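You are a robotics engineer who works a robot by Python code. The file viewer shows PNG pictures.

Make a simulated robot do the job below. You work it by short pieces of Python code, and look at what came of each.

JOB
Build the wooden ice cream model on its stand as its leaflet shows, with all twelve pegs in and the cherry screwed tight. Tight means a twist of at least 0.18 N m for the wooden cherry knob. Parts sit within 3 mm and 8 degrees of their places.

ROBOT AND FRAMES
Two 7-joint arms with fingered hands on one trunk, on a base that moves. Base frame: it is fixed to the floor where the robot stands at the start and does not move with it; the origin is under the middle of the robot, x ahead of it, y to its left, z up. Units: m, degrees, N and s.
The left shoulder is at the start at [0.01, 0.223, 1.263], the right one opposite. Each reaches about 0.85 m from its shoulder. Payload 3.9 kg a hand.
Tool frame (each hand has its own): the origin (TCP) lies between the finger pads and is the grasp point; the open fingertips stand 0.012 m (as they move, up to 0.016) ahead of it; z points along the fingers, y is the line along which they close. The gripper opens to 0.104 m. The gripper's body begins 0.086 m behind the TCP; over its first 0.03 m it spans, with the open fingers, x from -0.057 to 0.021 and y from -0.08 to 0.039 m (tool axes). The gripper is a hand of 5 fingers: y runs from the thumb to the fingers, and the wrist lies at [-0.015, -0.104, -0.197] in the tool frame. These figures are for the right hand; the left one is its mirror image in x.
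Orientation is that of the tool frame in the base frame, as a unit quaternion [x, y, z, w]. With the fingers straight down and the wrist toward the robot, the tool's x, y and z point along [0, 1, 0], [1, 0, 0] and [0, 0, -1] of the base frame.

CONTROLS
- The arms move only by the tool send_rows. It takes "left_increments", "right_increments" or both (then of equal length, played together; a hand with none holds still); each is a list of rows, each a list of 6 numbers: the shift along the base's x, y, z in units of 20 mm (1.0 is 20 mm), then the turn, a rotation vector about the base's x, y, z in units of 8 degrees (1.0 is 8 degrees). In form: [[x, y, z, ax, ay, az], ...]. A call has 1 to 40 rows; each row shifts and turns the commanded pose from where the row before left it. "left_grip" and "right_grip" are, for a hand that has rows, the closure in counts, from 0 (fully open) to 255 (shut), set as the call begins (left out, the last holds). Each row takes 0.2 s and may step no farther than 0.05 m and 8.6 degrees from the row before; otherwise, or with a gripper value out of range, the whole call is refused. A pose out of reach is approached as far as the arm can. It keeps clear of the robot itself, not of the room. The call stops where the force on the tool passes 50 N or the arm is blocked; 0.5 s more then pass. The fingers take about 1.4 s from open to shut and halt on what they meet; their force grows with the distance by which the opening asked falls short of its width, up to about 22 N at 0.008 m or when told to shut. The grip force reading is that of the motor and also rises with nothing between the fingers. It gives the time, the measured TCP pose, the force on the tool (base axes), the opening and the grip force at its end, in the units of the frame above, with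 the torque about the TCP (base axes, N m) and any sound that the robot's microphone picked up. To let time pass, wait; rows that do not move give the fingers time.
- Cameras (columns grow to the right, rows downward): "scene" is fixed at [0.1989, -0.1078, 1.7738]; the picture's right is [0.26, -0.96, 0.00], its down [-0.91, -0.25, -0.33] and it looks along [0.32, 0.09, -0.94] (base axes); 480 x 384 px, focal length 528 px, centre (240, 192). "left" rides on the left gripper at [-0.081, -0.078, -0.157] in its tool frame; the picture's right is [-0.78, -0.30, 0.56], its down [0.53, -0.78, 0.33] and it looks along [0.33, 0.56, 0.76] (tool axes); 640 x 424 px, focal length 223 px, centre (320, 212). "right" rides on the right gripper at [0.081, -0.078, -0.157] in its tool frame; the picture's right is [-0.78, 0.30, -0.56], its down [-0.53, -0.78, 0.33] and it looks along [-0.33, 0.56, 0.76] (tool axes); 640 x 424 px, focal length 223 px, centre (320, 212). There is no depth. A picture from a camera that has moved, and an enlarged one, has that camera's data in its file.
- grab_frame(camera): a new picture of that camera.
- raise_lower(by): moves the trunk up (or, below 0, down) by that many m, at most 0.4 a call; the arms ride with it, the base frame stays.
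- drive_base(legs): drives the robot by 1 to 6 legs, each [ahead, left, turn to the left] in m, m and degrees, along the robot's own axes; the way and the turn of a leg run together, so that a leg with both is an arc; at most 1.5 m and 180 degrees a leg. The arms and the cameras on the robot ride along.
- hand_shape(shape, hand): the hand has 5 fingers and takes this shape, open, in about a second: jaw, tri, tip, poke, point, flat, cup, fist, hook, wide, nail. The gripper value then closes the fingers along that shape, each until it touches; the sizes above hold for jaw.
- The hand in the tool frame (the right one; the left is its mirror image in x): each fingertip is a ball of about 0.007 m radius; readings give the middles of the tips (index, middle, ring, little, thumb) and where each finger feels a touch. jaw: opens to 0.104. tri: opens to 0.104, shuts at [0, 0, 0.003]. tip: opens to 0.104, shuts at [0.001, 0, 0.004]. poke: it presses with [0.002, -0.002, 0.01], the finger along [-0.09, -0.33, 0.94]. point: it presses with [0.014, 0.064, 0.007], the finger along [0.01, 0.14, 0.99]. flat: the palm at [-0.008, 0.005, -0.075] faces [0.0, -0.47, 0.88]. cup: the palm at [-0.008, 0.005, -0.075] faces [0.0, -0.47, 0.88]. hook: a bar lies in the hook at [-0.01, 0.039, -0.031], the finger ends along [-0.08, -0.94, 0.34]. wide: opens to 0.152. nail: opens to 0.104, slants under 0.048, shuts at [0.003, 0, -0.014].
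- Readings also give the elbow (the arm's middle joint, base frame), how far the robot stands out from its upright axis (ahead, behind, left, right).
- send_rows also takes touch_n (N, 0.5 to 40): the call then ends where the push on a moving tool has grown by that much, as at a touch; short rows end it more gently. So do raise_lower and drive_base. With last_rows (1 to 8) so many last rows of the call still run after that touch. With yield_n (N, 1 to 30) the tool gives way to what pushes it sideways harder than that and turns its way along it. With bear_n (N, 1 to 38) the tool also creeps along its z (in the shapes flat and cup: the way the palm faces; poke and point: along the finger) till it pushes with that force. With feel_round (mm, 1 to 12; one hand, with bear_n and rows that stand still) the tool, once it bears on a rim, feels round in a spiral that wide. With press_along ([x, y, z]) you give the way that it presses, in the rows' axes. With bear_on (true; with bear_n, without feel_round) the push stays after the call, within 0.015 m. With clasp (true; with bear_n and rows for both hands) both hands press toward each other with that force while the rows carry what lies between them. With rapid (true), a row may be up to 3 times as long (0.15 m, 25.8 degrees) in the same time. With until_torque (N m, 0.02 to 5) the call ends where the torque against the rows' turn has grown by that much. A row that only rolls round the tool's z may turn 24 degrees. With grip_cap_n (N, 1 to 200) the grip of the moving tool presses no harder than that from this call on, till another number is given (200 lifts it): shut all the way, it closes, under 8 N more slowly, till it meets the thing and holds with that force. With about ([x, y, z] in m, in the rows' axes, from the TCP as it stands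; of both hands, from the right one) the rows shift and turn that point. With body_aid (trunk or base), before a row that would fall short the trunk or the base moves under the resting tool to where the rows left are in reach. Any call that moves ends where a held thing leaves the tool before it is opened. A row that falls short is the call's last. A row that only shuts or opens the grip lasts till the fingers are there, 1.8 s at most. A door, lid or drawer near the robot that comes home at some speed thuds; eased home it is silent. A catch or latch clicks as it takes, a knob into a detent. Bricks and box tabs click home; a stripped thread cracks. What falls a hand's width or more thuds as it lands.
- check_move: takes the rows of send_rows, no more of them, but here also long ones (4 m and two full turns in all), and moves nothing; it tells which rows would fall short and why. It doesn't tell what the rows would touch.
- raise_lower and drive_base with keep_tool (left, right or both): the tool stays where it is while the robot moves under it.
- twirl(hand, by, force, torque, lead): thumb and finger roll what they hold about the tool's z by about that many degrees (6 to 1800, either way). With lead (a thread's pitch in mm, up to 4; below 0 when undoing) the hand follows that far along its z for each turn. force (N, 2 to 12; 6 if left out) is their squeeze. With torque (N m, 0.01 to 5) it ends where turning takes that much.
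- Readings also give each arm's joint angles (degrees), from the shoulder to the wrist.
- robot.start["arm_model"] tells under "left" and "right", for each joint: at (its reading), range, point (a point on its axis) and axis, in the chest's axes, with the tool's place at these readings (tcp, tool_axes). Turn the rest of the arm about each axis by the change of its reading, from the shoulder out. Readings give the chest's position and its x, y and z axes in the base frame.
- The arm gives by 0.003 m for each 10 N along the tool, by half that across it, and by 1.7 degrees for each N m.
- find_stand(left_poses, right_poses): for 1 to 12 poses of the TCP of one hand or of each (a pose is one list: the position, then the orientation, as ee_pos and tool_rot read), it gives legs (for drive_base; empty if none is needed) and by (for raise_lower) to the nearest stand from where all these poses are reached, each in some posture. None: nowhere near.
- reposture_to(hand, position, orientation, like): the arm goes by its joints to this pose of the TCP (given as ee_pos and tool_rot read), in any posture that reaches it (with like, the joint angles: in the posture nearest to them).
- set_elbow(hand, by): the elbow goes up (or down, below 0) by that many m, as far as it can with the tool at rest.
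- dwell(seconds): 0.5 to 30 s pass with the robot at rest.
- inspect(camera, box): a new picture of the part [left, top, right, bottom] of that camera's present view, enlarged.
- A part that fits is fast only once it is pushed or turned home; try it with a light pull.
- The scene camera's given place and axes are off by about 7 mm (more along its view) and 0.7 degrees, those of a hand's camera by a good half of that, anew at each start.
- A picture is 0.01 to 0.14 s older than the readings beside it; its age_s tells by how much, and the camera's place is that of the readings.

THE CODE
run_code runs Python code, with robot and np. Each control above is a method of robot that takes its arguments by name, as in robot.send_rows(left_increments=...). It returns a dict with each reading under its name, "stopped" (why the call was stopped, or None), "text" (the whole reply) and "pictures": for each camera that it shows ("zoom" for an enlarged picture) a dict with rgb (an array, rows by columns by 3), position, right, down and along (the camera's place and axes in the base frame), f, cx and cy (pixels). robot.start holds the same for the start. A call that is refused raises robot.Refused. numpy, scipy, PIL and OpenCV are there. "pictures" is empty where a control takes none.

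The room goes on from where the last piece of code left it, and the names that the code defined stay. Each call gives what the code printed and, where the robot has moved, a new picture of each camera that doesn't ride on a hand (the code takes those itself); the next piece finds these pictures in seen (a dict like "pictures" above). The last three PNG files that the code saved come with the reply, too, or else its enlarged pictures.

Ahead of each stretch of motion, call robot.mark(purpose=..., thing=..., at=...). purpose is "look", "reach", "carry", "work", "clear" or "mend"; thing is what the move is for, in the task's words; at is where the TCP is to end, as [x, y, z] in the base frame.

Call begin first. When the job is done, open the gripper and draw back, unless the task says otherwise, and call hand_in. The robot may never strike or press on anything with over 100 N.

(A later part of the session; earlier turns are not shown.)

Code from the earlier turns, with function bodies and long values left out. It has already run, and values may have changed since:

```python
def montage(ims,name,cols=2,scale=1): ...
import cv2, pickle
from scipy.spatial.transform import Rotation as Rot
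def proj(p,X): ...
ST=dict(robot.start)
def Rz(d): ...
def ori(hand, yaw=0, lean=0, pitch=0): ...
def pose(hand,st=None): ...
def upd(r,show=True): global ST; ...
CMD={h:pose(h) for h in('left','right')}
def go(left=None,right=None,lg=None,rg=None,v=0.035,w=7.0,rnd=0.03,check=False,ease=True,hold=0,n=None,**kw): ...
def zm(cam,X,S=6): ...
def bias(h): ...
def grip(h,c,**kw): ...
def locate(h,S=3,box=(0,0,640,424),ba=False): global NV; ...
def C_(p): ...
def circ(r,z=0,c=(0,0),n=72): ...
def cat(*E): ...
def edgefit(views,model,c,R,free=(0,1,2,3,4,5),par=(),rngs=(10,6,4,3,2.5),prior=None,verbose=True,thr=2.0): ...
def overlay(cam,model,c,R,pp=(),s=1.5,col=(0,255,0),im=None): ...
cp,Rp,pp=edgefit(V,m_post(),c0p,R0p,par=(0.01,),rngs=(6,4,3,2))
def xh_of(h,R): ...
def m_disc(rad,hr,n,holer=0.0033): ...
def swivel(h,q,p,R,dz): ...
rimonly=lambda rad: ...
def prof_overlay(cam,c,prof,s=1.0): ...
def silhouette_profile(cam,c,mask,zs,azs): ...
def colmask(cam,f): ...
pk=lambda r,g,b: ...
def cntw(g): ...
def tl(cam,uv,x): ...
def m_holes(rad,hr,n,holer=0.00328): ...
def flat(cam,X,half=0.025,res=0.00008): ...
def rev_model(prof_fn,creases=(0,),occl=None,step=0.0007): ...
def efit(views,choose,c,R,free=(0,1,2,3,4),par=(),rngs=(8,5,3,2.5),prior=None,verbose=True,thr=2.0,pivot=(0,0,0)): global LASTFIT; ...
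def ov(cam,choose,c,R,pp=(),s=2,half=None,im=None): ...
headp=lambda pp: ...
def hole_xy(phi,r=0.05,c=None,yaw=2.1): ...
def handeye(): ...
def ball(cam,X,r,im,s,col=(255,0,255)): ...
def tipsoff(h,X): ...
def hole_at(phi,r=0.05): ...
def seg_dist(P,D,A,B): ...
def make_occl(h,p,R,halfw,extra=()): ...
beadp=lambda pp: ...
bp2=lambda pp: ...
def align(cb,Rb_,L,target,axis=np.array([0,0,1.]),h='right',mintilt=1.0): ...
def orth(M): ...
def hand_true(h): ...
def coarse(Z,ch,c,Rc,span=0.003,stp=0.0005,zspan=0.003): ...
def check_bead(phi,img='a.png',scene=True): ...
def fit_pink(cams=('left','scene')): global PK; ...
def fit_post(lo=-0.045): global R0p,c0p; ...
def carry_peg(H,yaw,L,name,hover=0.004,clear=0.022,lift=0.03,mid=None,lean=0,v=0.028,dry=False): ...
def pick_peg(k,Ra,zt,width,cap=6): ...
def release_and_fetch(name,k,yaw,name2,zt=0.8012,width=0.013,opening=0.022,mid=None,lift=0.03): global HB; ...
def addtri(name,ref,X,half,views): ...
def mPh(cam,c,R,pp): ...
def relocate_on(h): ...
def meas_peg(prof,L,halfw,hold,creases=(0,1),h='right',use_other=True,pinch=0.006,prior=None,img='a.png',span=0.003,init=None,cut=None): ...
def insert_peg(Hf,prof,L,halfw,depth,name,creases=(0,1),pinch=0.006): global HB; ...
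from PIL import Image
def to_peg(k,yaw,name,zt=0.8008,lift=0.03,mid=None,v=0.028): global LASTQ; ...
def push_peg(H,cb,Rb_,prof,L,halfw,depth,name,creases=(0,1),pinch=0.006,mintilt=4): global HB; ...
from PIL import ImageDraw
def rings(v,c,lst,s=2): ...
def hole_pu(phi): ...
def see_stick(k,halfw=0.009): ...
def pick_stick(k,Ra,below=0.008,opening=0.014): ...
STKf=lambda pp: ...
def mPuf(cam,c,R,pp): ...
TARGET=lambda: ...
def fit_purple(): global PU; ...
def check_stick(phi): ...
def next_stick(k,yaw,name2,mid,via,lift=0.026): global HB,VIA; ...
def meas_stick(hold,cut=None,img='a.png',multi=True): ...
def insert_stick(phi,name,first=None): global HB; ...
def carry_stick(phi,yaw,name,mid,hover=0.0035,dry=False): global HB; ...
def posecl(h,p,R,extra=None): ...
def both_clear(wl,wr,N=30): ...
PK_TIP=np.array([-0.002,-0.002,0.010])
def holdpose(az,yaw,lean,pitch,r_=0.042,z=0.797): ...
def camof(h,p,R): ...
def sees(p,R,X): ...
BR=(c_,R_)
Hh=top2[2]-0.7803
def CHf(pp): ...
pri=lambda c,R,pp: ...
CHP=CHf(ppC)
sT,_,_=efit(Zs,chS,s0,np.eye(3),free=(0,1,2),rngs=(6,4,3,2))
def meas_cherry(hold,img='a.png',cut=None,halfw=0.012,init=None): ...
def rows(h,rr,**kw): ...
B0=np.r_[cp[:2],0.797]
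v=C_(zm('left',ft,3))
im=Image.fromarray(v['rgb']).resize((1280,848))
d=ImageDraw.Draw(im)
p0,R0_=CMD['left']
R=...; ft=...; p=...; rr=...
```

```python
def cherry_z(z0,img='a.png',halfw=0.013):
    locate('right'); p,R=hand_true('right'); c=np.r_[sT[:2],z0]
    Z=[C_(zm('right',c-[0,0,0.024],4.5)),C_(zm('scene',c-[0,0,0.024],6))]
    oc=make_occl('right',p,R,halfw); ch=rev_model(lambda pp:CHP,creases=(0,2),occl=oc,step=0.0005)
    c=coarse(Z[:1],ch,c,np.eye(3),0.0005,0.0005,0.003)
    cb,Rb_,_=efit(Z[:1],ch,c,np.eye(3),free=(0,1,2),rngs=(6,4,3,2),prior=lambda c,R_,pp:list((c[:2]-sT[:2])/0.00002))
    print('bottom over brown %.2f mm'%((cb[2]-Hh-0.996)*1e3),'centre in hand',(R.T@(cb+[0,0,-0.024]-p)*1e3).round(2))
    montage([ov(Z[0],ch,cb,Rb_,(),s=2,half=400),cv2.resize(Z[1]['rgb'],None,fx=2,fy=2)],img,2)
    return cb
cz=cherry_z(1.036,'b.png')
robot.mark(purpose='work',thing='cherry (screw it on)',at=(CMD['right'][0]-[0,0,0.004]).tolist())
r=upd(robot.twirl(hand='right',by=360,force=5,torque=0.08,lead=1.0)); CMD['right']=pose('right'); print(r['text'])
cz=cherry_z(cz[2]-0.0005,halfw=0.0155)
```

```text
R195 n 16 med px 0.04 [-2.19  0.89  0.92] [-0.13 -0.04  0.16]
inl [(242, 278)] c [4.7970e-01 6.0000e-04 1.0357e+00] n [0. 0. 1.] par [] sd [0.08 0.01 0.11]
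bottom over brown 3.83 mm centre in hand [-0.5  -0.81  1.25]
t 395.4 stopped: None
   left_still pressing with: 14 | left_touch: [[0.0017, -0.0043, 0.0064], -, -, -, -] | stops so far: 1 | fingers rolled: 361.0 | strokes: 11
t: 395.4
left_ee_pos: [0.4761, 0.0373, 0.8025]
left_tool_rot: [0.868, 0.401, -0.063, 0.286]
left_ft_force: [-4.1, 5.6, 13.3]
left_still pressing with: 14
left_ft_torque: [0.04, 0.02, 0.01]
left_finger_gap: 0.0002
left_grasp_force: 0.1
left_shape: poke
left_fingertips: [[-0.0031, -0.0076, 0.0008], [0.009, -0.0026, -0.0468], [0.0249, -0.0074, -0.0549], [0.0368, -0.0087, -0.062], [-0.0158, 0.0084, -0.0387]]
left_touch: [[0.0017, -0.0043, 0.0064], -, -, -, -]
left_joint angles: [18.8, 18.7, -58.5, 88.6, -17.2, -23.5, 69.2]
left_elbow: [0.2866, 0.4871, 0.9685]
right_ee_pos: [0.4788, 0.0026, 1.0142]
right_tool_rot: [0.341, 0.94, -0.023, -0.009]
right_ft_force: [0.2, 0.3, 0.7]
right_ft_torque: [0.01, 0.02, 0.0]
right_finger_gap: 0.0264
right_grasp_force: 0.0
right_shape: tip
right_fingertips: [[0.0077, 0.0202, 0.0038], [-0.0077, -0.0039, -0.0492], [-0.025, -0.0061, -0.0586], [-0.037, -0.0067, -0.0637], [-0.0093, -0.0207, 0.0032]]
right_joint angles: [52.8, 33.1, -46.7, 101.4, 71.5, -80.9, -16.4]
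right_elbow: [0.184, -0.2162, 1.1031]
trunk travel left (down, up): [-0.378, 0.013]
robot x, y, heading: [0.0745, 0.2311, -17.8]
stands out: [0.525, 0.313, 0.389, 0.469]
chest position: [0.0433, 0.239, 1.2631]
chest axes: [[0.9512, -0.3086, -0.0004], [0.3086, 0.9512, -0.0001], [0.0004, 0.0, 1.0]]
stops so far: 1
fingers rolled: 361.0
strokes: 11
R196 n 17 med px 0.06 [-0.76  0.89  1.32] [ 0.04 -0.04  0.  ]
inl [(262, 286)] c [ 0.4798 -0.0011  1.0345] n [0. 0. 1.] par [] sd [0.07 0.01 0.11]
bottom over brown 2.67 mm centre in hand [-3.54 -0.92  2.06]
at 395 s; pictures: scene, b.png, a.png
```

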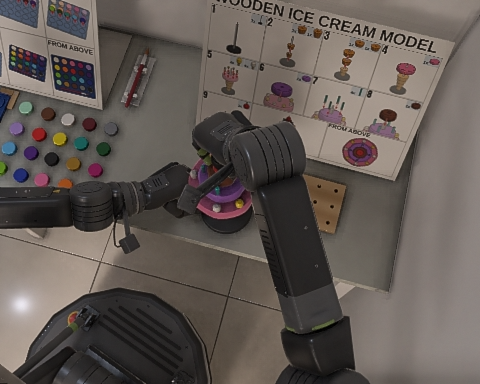

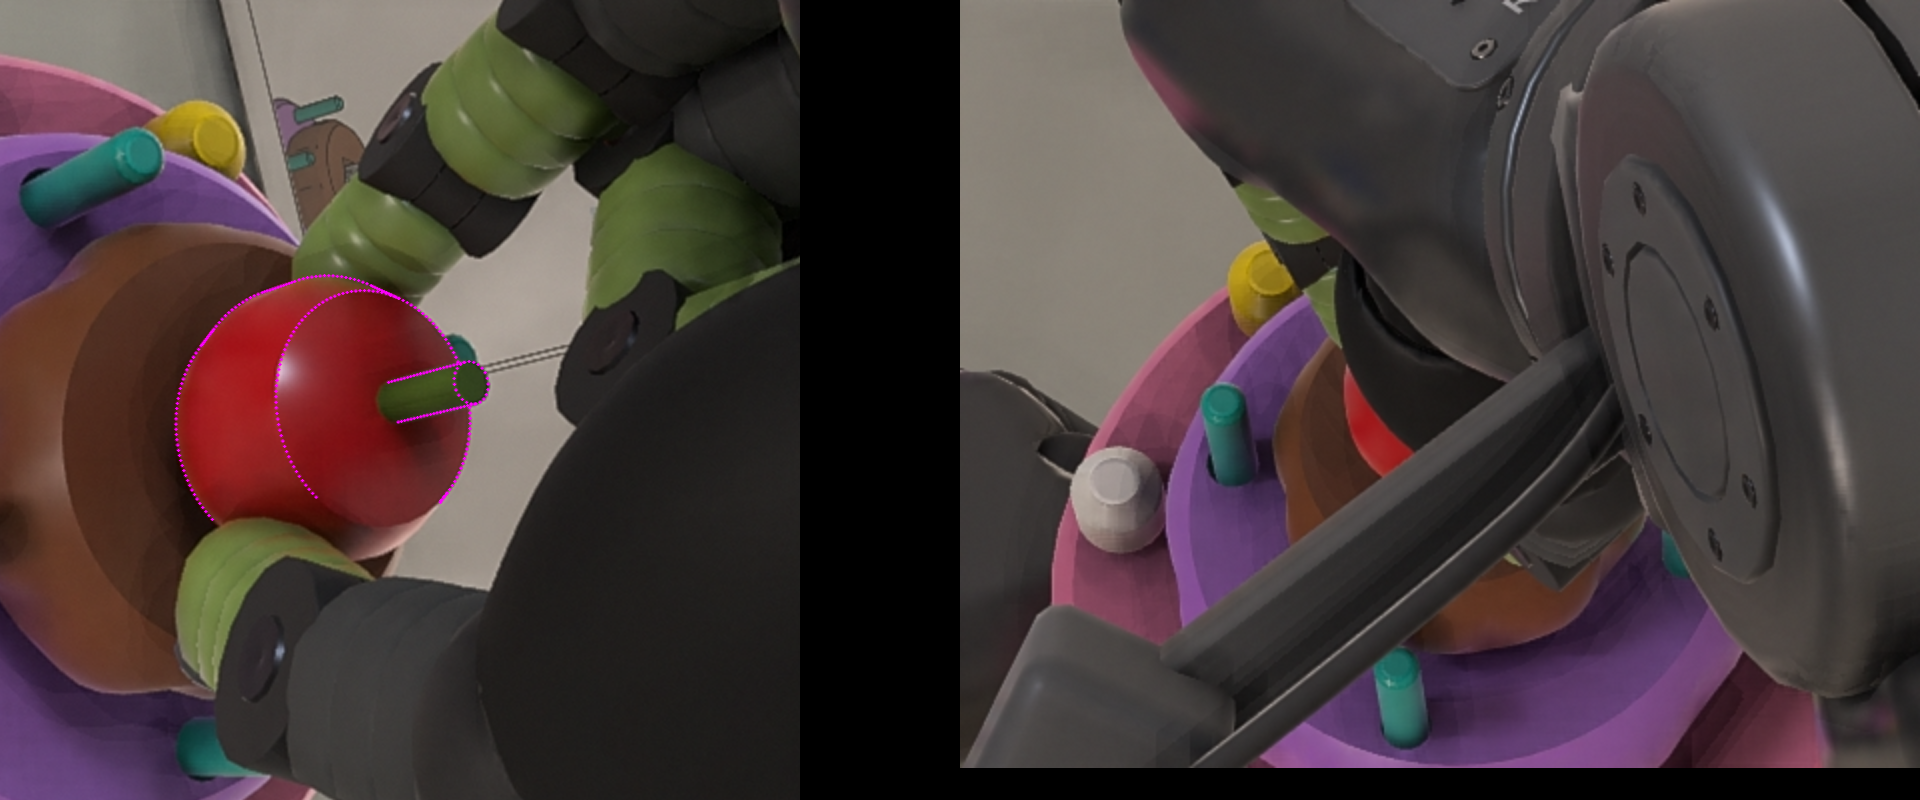

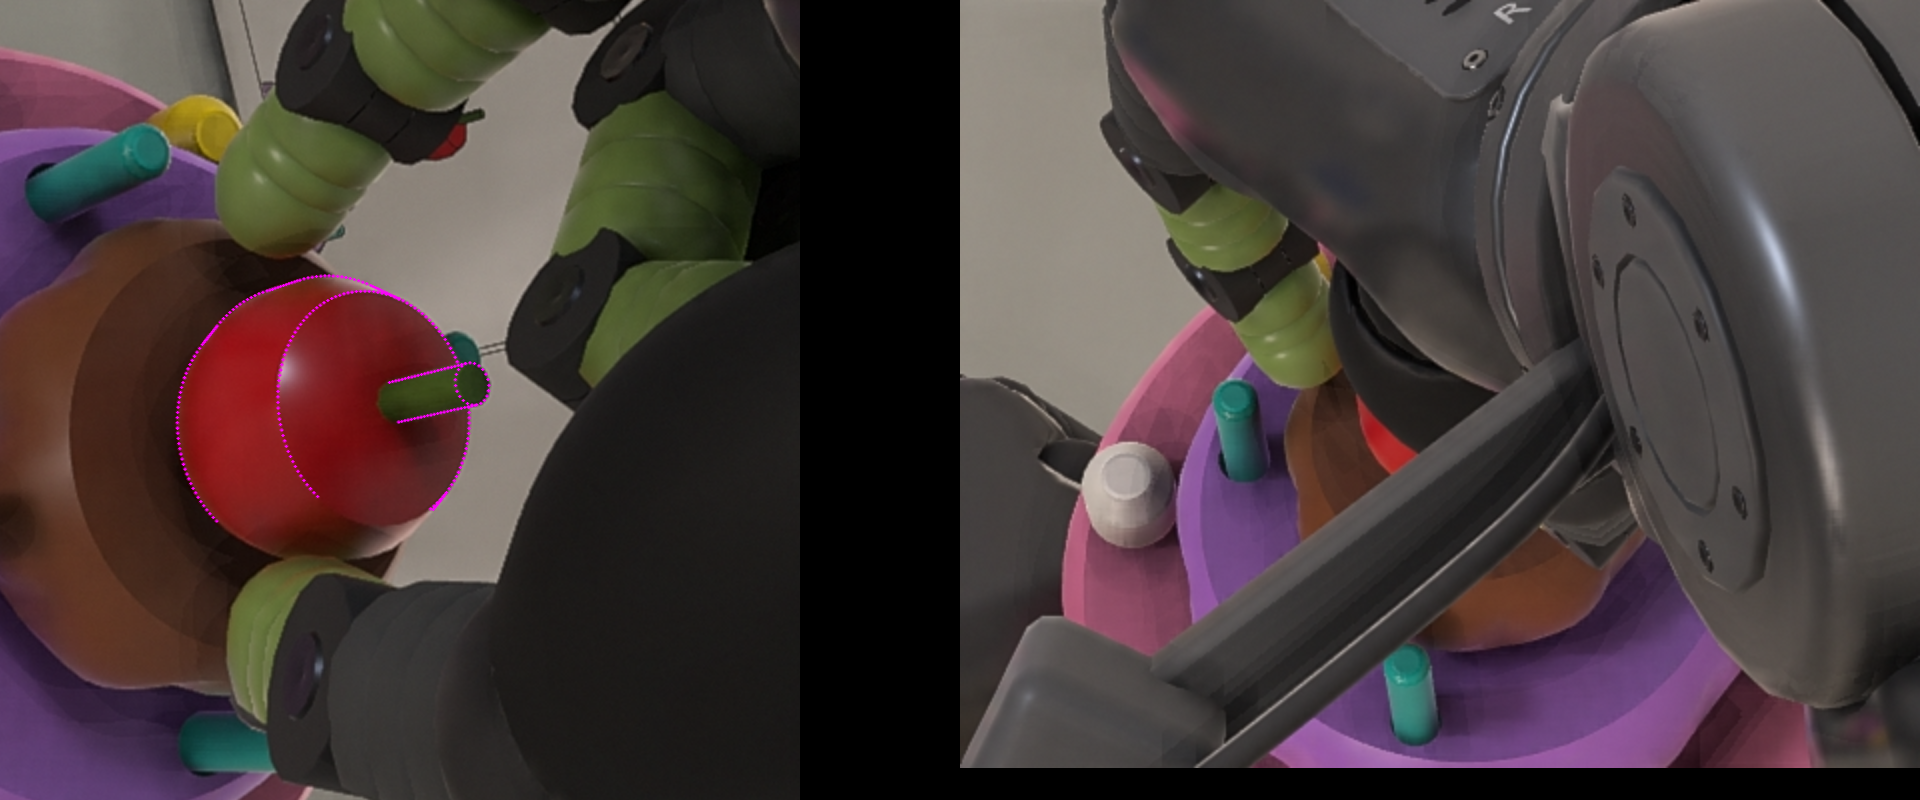

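```python
FOOT=[(0.049,0),(0.0515,-0.001),(0.0525,-0.003),(0.0525,-0.0145)]
def top_state(z0,img='a.png',halfw=0.0155):
    global BR,sT
    locate('right'); p,R=hand_true('right')
    Z=[C_(zm('right',np.r_[sT[:2],1.003],3.6))]
    oc=make_occl('right',p,R,halfw)
    # sticks give the model's place
    def m(cam,c,R_,pp): return circ(0.021,n=120)
    cB,_,_=edgefit(Z,m,BR[0],np.eye(3),free=(0,1),rngs=(10,6,4,2))
    BR=(cB,BR[1]); sT=np.r_[cB[:2]+[-0.0004,0.0003],sT[2]]
    c=np.r_[sT[:2],z0]; ch=rev_model(lambda pp:CHP,creases=(0,2),occl=oc,step=0.0005)
    c=coarse(Z,ch,c,np.eye(3),0.0005,0.0005,0.002)
    cb,Rb_,_=efit(Z,ch,c,np.eye(3),free=(0,1,2),rngs=(6,4,3,2),prior=lambda c,R_,pp:list((c[:2]-sT[:2])/0.00002))
    off=R.T@(cb+[0,0,-0.024]-p)
    print('bottom over brown %.2f mm'%((cb[2]-Hh-0.996)*1e3),'cherry - axis',((cb-sT)[:2]*1e3).round(2),'centre in hand',(off*1e3).round(2))
    im=overlay(Z[0],m,cB,np.eye(3),s=2); montage([ov(Z[0],ch,cb,Rb_,(),s=2,im=im)],img,1)
    return cb,off
cz,off=top_state(cz[2])
locate('left'); v=C_(zm('left',B0,3))
rings(v,np.r_[cp[:2],0.796],[(0.0525,-0.0157,'red'),(0.0525,-0.003,'cyan'),(0.0115,0,'yellow')]).save('b.png')
```

```text
R197 n 17 med px 0.06 [-0.76  0.89  1.31] [ 0.04 -0.04 -0.  ]
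inl 77 / 120 c [ 0.4803 -0.0015  0.996 ] n [0. 0. 1.] yaw 0.0 par [] sd [0.02 0.03]
inl [(264, 287)] c [ 0.4799 -0.0011  1.0343] n [0. 0. 1.] par [] sd [0.01 0.01 0.03]
bottom over brown 2.50 mm cherry - axis [-0.    0.09] centre in hand [-3.6  -0.84  2.22]
L198 n 18 med px 0.04 [ 0.18 -0.05 -0.22] [-0.   -0.05  0.01]
at 395 s; pictures: a.png, b.png
```

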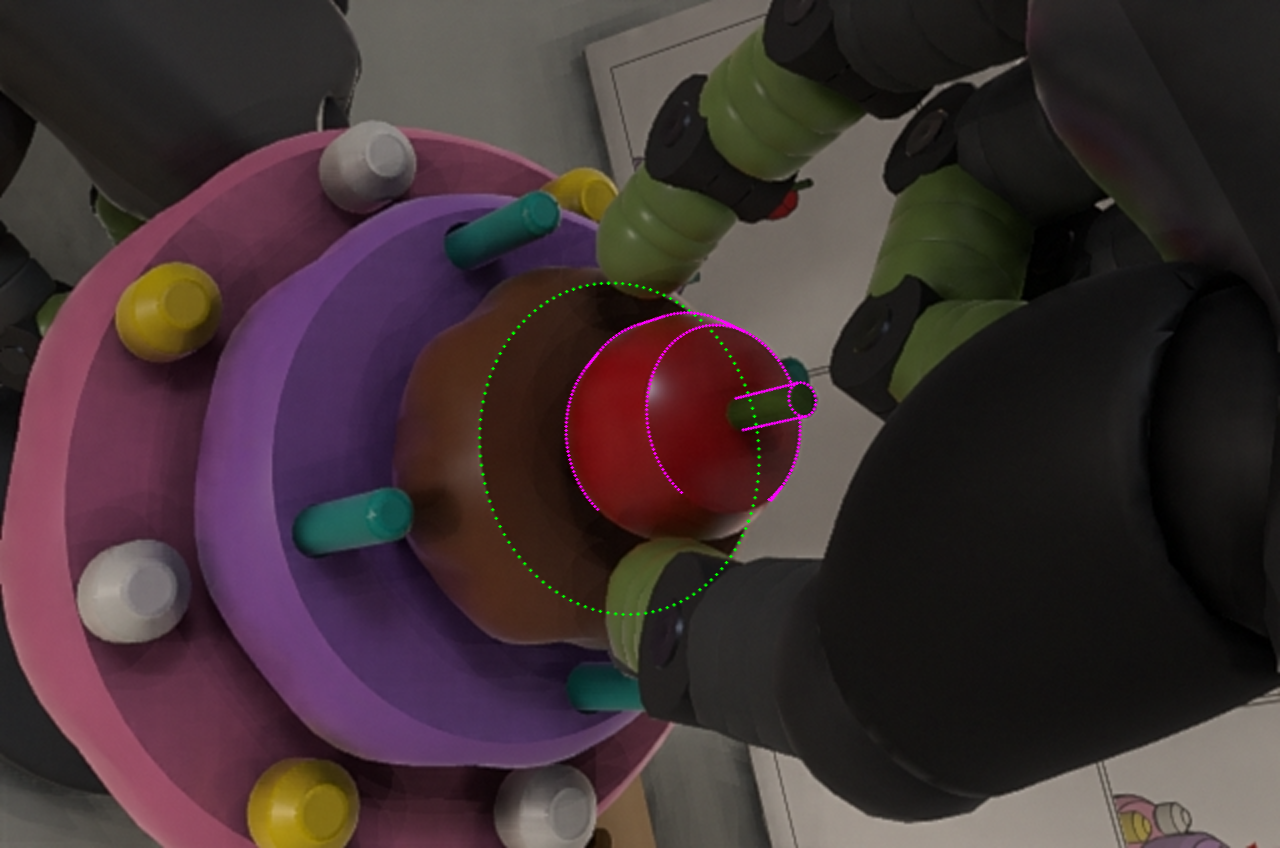

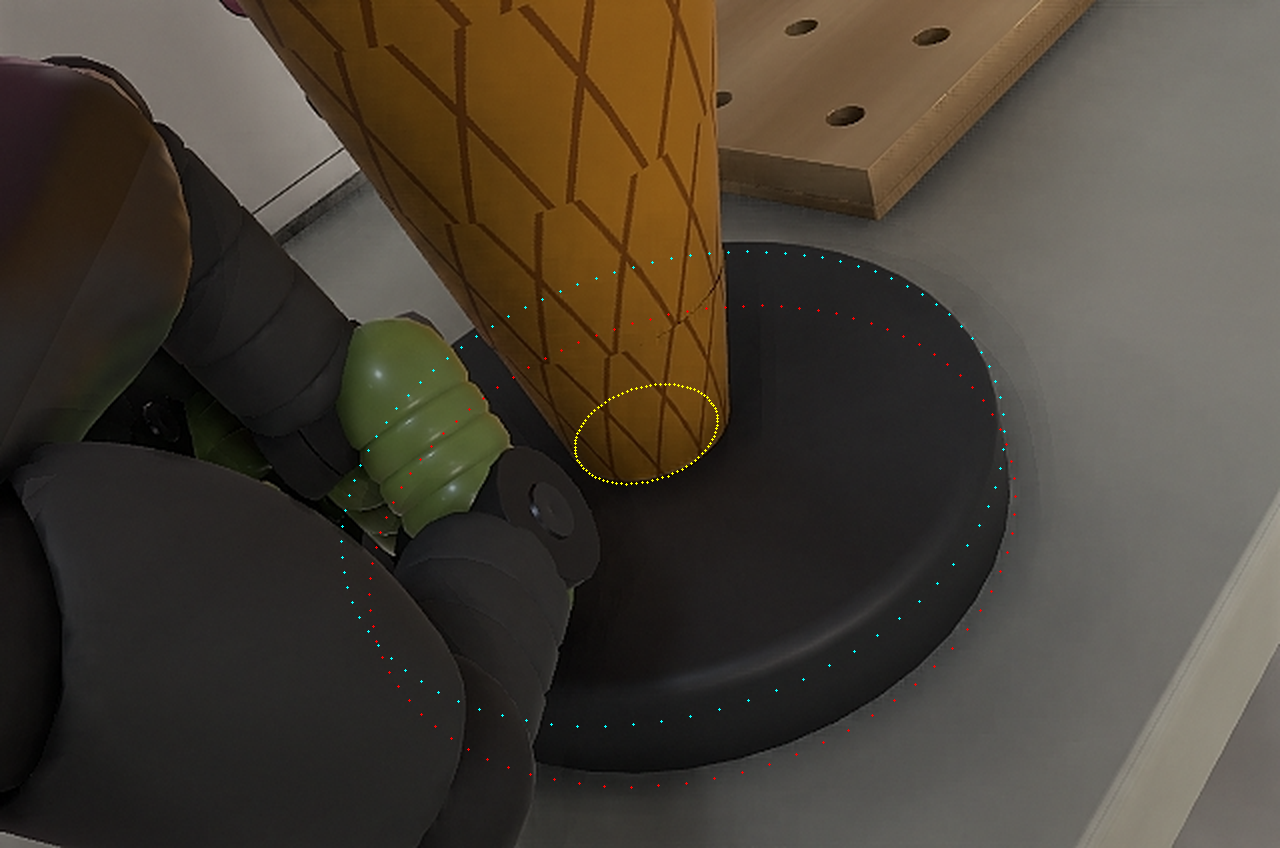

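```python
r=rows('left',[[-0.0006/0.02,0.0008/0.02,0,0,0,0]]*2+[[0]*6]*2,bear_n=14,press_along=[0,0,-1],bear_on=True)
cz,off=top_state(cz[2])
p,R=hand_true('right'); Rn=ori('right',50); ce=cz+[0,0,-0.024]
pt=ce-Rn@np.array([-0.0006,-0.0005,0.0036]); CMD['right']=pose('right')
D=Rn@R.T; r=go(right=[(CMD['right'][0]+pt-p,D@CMD['right'][1])],n=2,ease=False,hold=1)
cz,off=top_state(cz[2])
print(ST['left_ft_force'],ST.get('left_still pressing with'))
```

```text
t 396.7 stopped: None
   left_mean force: [-1.99, 2.2, 13.57] | left_still pressing with: 14 | left_touch: [[0.0015, -0.0038, 0.0063], -, -, -, -] | right_mean force: [0.27, 0.05, -0.07] | left joints allow a turn about the tool's z of: [180.0, -60.0] | stops so far: 1
left [0.4759 0.0388 0.8048] yaw -35.03 z [ 0.12  -0.551 -0.826] F [-2.3, 1.9, 12.3] T [0.01, 0.04, 0.01] gap 0.0002 grip 0.2 elbow [0.2823, 0.4912, 0.9667]
R199 n 15 med px 0.03 [-1.35  0.53  1.47] [ 0.02 -0.07  0.07]
inl 69 / 120 c [ 0.4806 -0.0013  0.996 ] n [0. 0. 1.] yaw 0.0 par [] sd [0.03 0.03]
inl [(281, 296)] c [ 4.8020e-01 -9.0000e-04  1.0343e+00] n [0. 0. 1.] par [] sd [0.01 0.01 0.03]
bottom over brown 2.52 mm cherry - axis [-0.    0.11] centre in hand [-3.03 -0.44  2.09]
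t 398.6 stopped: None
   left_still pressing with: 14 | left_touch: [[0.0024, -0.0045, 0.0069], -, -, -, -] | right joints allow a turn about the tool's z of: [90.0, -160.0] | stops so far: 1
right [ 4.8170e-01 -1.0000e-03  1.0142e+00] yaw 50.12 z [ 0.  0. -1.] F [-0.3, -0.1, 0.9] T [-0.01, -0.01, 0.0] gap 0.03 grip 0.2 elbow [0.1791, -0.2181, 1.1025]
   off [ 1.9 -1.4  0.6] [-0.16 -0.    0.04]
R200 n 15 med px 0.04 [-1.14 -0.18 -0.24] [-0.02 -0.01  0.01]
inl 78 / 120 c [ 0.4808 -0.0013  0.996 ] n [0. 0. 1.] yaw 0.0 par [] sd [0.02 0.03]
inl [(283, 309)] c [ 4.8040e-01 -9.0000e-04  1.0343e+00] n [0. 0. 1.] par [] sd [0.01 0.01 0.03]
bottom over brown 2.46 mm cherry - axis [-0.    0.07] centre in hand [ 0.86 -1.38  2.  ]
[-2.3, 2.1, 12.9] 14
at 399 s; pictures: scene, a.png
```

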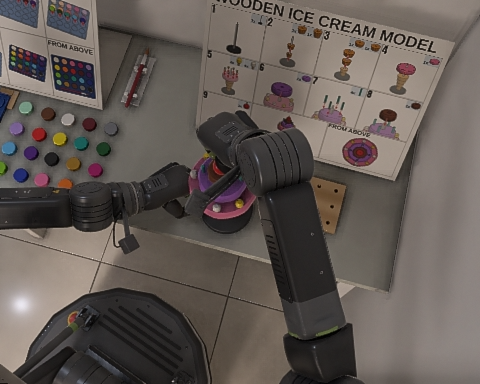

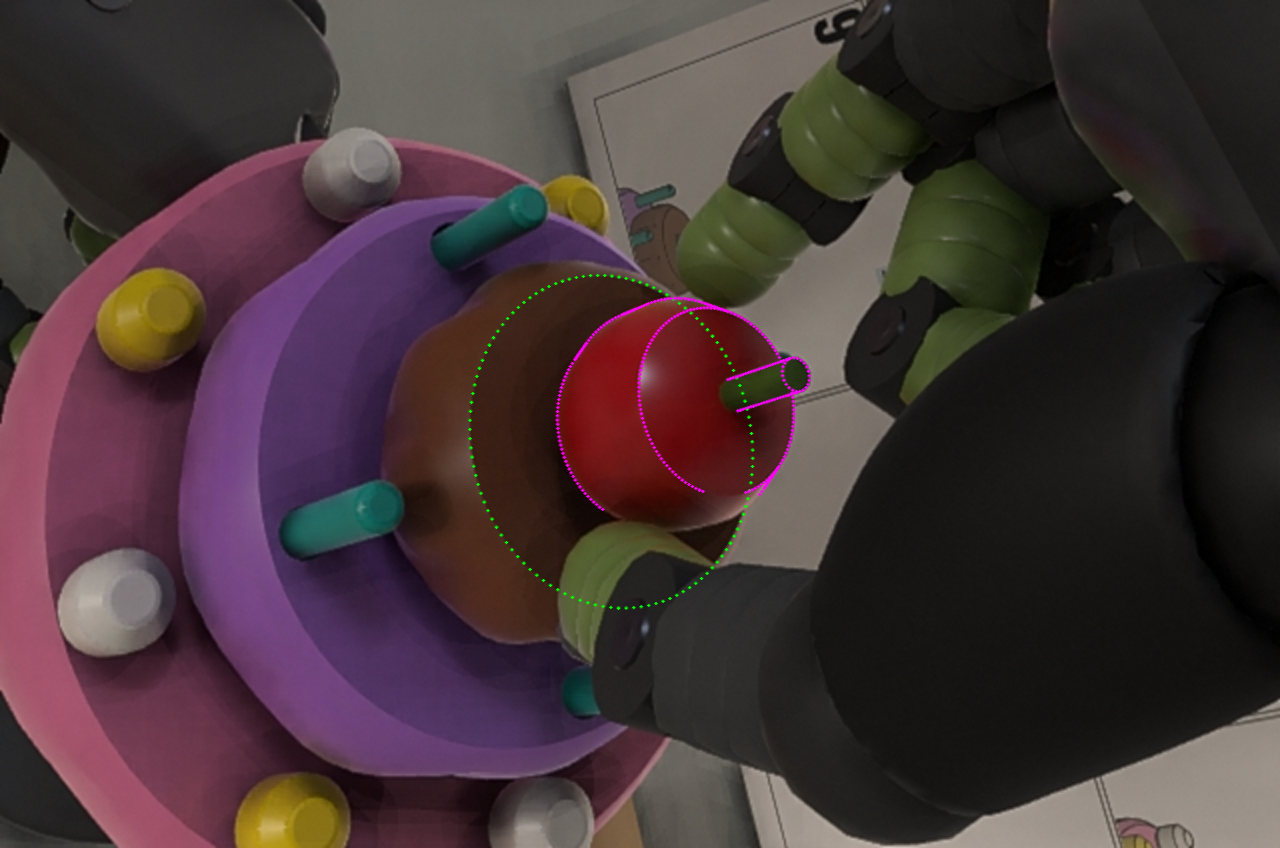

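```python
r=upd(robot.twirl(hand='right',by=900,force=6,torque=0.08,lead=0.5)); CMD['right']=pose('right'); print(r['text'])
cz,off=top_state(cz[2]-0.002)
```

```text
t 454.2 stopped: the twist at the wrist rose to the torque asked for
   left_still pressing with: 14 | left_touch: [[0.0018, -0.0023, 0.0067], -, -, -, -] | stops so far: 1 | fingers rolled: 885.0 | strokes: 21
t: 454.2
left_ee_pos: [0.4761, 0.0386, 0.8046]
left_tool_rot: [0.867, 0.4, -0.064, 0.288]
left_ft_force: [-2.6, 1.6, 14.6]
left_still pressing with: 14
left_ft_torque: [-0.02, 0.01, -0.04]
left_finger_gap: 0.0002
left_grasp_force: 0.0
left_shape: poke
left_fingertips: [[-0.0025, -0.0048, 0.0008], [0.009, -0.0026, -0.0468], [0.0249, -0.0074, -0.0549], [0.0368, -0.0087, -0.062], [-0.0159, 0.0073, -0.0371]]
left_touch: [[0.0018, -0.0023, 0.0067], -, -, -, -]
left_joint angles: [18.4, 18.7, -58.2, 88.6, -17.6, -23.1, 69.3]
left_elbow: [0.2839, 0.4919, 0.9684]
right_ee_pos: [0.4823, -0.0021, 1.012]
right_tool_rot: [0.335, 0.942, 0.001, 0.003]
right_ft_force: [-0.5, -0.3, 0.1]
right_ft_torque: [0.01, -0.03, -0.01]
right_finger_gap: 0.0439
right_grasp_force: 0.0
right_shape: tip
right_fingertips: [[-0.0001, 0.0284, 0.0037], [-0.0086, -0.0037, -0.0471], [-0.0258, -0.0068, -0.0562], [-0.0356, -0.0082, -0.0621], [-0.0005, -0.0303, 0.0026]]
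right_joint angles: [51.2, 34.1, -45.2, 101.3, 72.8, -78.1, -19.3]
right_elbow: [0.1769, -0.22, 1.1013]
trunk travel left (down, up): [-0.377, 0.014]
robot x, y, heading: [0.0745, 0.2311, -17.8]
stands out: [0.527, 0.313, 0.388, 0.474]
chest position: [0.0431, 0.2398, 1.2627]
chest axes: [[0.9512, -0.3087, -0.0006], [0.3087, 0.9512, 0.0002], [0.0005, -0.0004, 1.0]]
stops so far: 1
fingers rolled: 885.0
strokes: 21
stopped: the twist at the wrist rose to the torque asked for
R201 n 15 med px 0.07 [-1.67 -0.55  0.25] [-0.05 -0.05  0.1 ]
inl 91 / 120 c [ 0.4807 -0.0023  0.996 ] n [0. 0. 1.] yaw 0.0 par [] sd [0.03 0.03]
inl [(272, 298)] c [ 0.4809 -0.0021  1.0312] n [0. 0. 1.] par [] sd [0.09 0.02 0.13]
bottom over brown -0.63 mm cherry - axis [ 0.59 -0.13] centre in hand [ 0.17 -1.56  4.41]
at 454 s; pictures: scene, a.png
```

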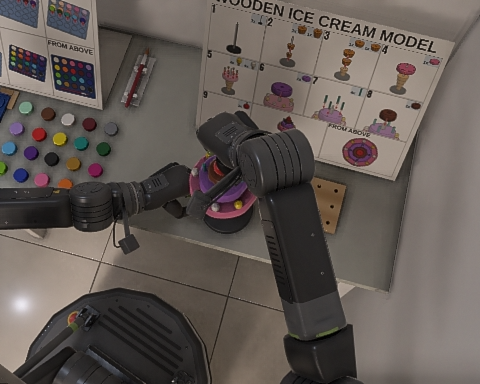

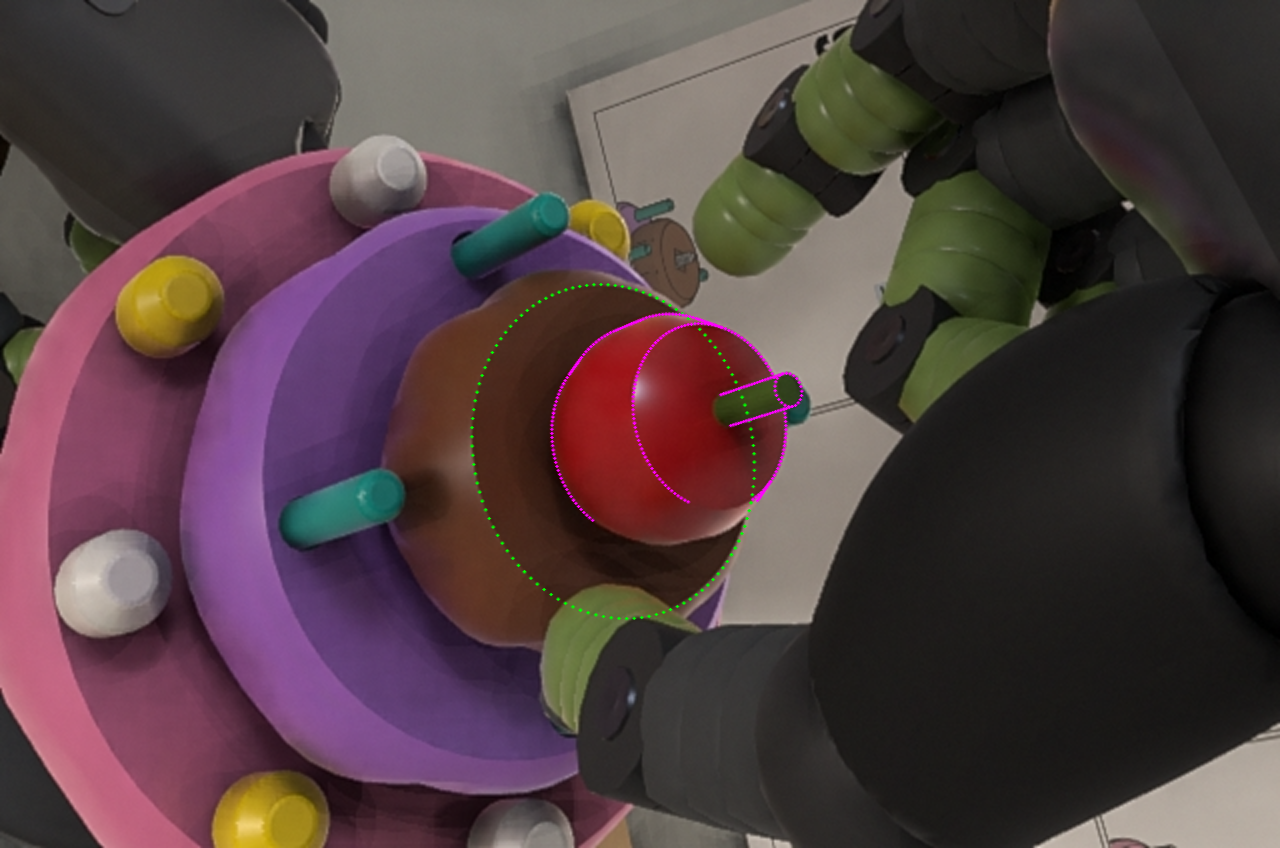

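```python
def peg_yaws(cams=('right',),S={'right':2.4,'left':3,'scene':4.5}):
    Z=[C_(zm(c_,np.r_[sT[:2],0.965],S[c_])) for c_ in cams]; out=[]
    def mb(cam,c,R_,pp): return cat(*[circ(0.0035,c=(0.05*np.cos(a),0.05*np.sin(a)),n=20) for a in np.radians(np.arange(8)*45)])
    def ms(cam,c,R_,pp): return cat(*[circ(0.0021,c=(0.032*np.cos(a),0.032*np.sin(a)),n=20) for a in np.radians(np.arange(4)*90)])
    ims=[None]*len(Z)
    for m,z in ((mb,0.9534),(ms,0.9938)):
        best=None
        for y0 in np.arange(-8,6.1,2.0):
            import io,contextlib
            with contextlib.redirect_stdout(io.StringIO()) as f_:
                c_,R_,_=edgefit(Z,m,np.r_[sT[:2],z],Rz(y0),free=(0,1,5),rngs=(6,4,2))
            n=int(f_.getvalue().split()[1])
            if best is None or n>best[0]: best=(n,c_,R_)
        n,c_,R_=best; print(m.__name__,n,c_.round(4),'yaw',Rot.from_matrix(R_).as_euler('xyz',degrees=True)[2].round(2)); out.append((c_,R_))
        ims=[overlay(v,m,c_,R_,s=2,im=im) for v,im in zip(Z,ims)]
    return out,ims
o,ims=peg_yaws(); montage(ims,'a.png',1)
locate('left'); v=C_(zm('left',B0,3))
rings(v,np.r_[cp[:2],0.796],[(0.0525,-0.0157,'red'),(0.0525,-0.003,'cyan'),(0.0115,0,'yellow')]).save('b.png')
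Image.fromarray(zm('left',ft+[0,0,0.04],1.8)['rgb']).resize((1280,848)).save('c.png')
```

```text
mb 83 [ 0.4814 -0.002   0.9534] yaw -0.56
ms 44 [ 0.4802 -0.0025  0.9938] yaw -1.12
L202 n 19 med px 0.03 [ 0.3   0.3  -0.01] [-0.02 -0.02  0.07]
at 454 s; pictures: a.png, b.png, c.png
```

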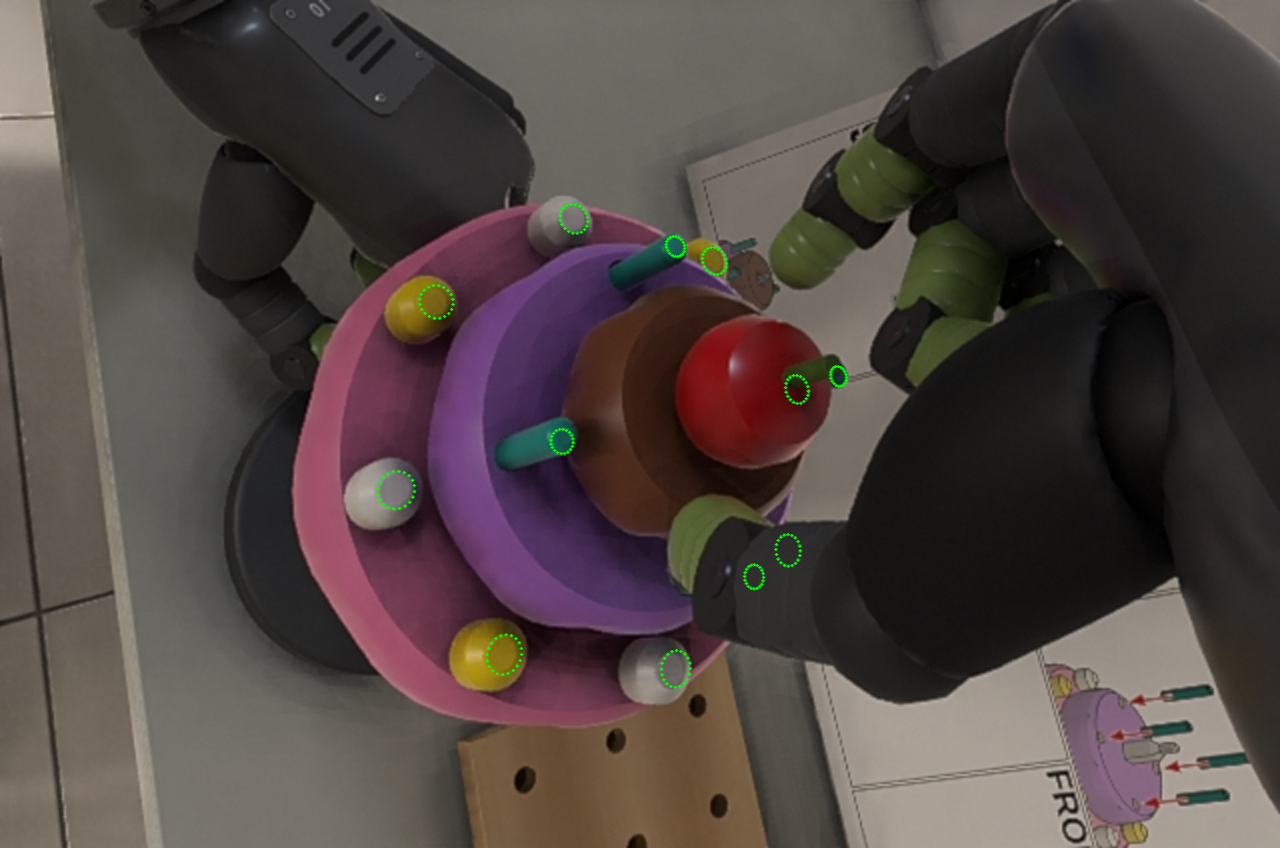

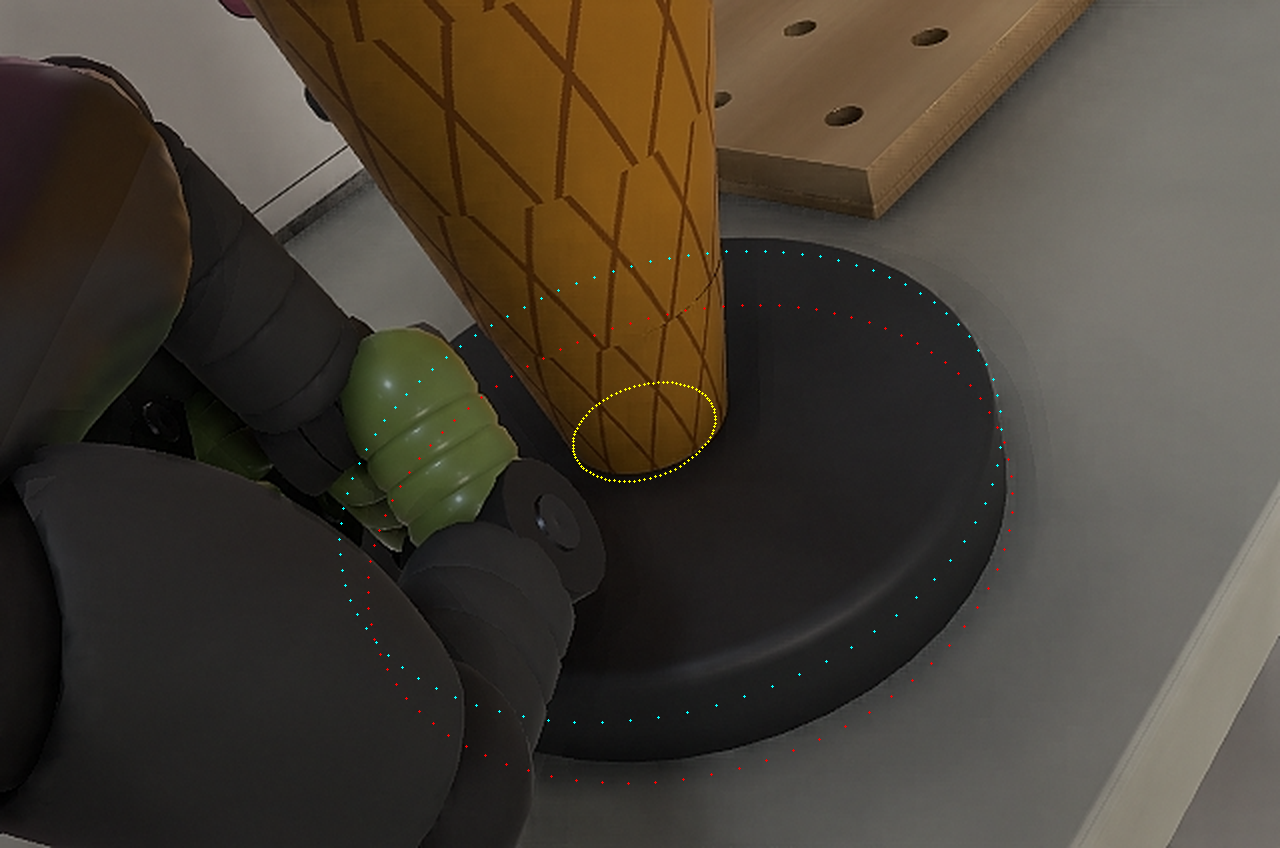

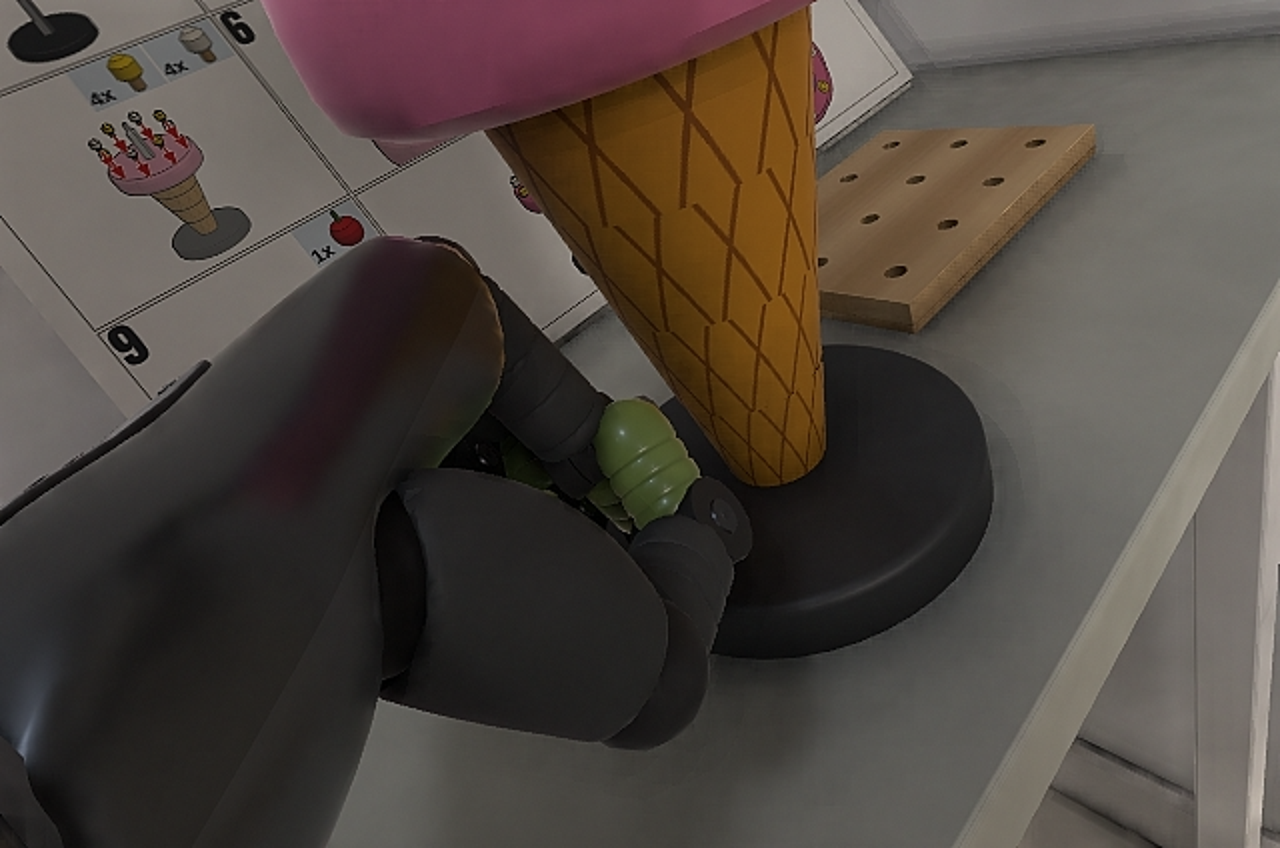

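```python
robot.mark(purpose='work',thing='cherry (screw it tight)',at=pose('right')[0].tolist())
r=rows('left',[[0]*6]*3,bear_n=24,press_along=[0,0,-1],bear_on=True); print(ST['left_fingertips'][0])
r=grip('right',255,grip_cap_n=22); CMD['right']=pose('right')
T0=np.array(ST['right_ft_torque'])
locate('right'); p,R=hand_true('right'); ab=(np.r_[cz[:2],p[2]]-p); print('about',ab*1e3)
r=rows('right',[[0,0,0,0,0,-1.2/8]]*14,until_torque=0.23,about=ab.tolist(),bear_n=5)
print(r['text'])
o,ims=peg_yaws.__call__() if False else (None,None)
locate('right'); o,ims=peg_yaws(); montage(ims,'a.png',1)
```

```text
t 455.4 stopped: None
   left_mean force: [-2.19, 3.3, 21.05] | left_still pressing with: 24 | left_touch: [[0.003, -0.0016, 0.0074], -, -, -, -] | right_mean force: [0.11, -0.22, 0.03] | left joints allow a turn about the tool's z of: [180.0, -50.0] | stops so far: 1
left [0.476  0.0387 0.8045] yaw -34.8 z [ 0.123 -0.556 -0.822] F [-2.5, 4.6, 23.7] T [0.01, 0.01, 0.02] gap 0.0002 grip 0.1 elbow [0.2826, 0.4883, 0.9668]
[-0.0025, -0.0048, 0.0008]
t 458.1 stopped: None
   left_mean force: [-2.58, 3.94, 23.45] | left_still pressing with: 24 | left_touch: [[0.0015, -0.0023, 0.0077], -, -, -, -] | right_mean force: [0.03, 0.34, 0.09] | right_touch: [[0.0, 0.0106, 0.0034], -, -, -, [0.0014, -0.015, 0.0035]] | right joints allow a turn about the tool's z of: [90.0, -160.0] | stops so far: 1
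right [ 4.8280e-01 -7.0000e-04  1.0128e+00] yaw 50.85 z [ 0.006 -0.    -1.   ] F [-1.5, 1.2, 1.2] T [0.01, 0.05, 0.0] gap 0.017 grip 22.0 elbow [0.1778, -0.2175, 1.1009]
[[-0.0001, 0.015, 0.0042], [-0.008, -0.0027, -0.0585], [-0.0252, -0.0049, -0.0657], [-0.037, -0.0048, -0.0703], [0.0014, -0.0197, 0.0035]]
R203 n 15 med px 0.03 [-0.5  -1.17  0.11] [ 0.13  0.01 -0.02]
about [-0.78270465 -2.07626442  0.        ]
t 462.3 stopped: None
   left_still pressing with: 24 | left_touch: [[0.0022, -0.0013, 0.008], -, -, -, -] | right_touch: [[0.0001, 0.0116, 0.003], -, -, -, [0.0015, -0.0146, 0.0033]] | right joints allow a turn about the tool's z of: [160.0, -170.0] | stops so far: 1
right [ 0.4838 -0.002   1.012 ] yaw 34.05 z [-0.    -0.004 -1.   ] F [-1.7, 0.0, 4.7] T [-0.01, 0.12, 0.11] gap 0.017 grip 23.0 elbow [0.1707, -0.2211, 1.093]
t: 462.3
left_ee_pos: [0.4756, 0.0388, 0.8043]
left_tool_rot: [0.866, 0.401, -0.064, 0.291]
left_ft_force: [-0.9, 3.8, 22.8]
left_still pressing with: 24
left_ft_torque: [0.02, 0.0, 0.0]
left_finger_gap: 0.0002
left_grasp_force: 0.1
left_shape: poke
left_fingertips: [[-0.0026, -0.0031, 0.0008], [0.009, -0.0026, -0.0468], [0.0249, -0.0074, -0.0549], [0.0368, -0.0087, -0.062], [-0.0153, 0.0059, -0.0353]]
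left_touch: [[0.0022, -0.0013, 0.008], -, -, -, -]
left_joint angles: [18.1, 18.4, -57.7, 88.2, -18.0, -22.6, 69.4]
left_elbow: [0.283, 0.4894, 0.9643]
right_ee_pos: [0.4838, -0.002, 1.012]
right_tool_rot: [0.469, 0.883, -0.002, 0.001]
right_ft_force: [-1.7, 0.0, 4.7]
right_ft_torque: [-0.01, 0.12, 0.11]
right_finger_gap: 0.017
right_grasp_force: 23.0
right_shape: tip
right_fingertips: [[0.0009, 0.0153, 0.0037], [-0.008, -0.0027, -0.0585], [-0.025, -0.0044, -0.0658], [-0.037, -0.0048, -0.0703], [0.0002, -0.0191, 0.0031]]
right_touch: [[0.0001, 0.0116, 0.003], -, -, -, [0.0015, -0.0146, 0.0033]]
right_joint angles: [49.0, 34.5, -45.4, 107.1, 60.5, -77.6, 0.8]
right_elbow: [0.1707, -0.2211, 1.093]
right joints allow a turn about the tool's z of: [160.0, -170.0]
trunk travel left (down, up): [-0.377, 0.014]
robot x, y, heading: [0.0745, 0.2311, -17.8]
stands out: [0.525, 0.314, 0.387, 0.475]
chest position: [0.041, 0.2394, 1.2629]
chest axes: [[0.9512, -0.3087, 0.0012], [0.3087, 0.9512, -0.0001], [-0.0011, 0.0005, 1.0]]
stops so far: 1
R204 n 19 med px 0.04 [-1.21  1.43 -0.31] [-0.05 -0.04 -0.02]
mb 80 [ 0.4813 -0.0023  0.9534] yaw -1.65
ms 39 [ 0.4805 -0.0024  0.9938] yaw -1.94
at 462 s; pictures: scene, a.png
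```

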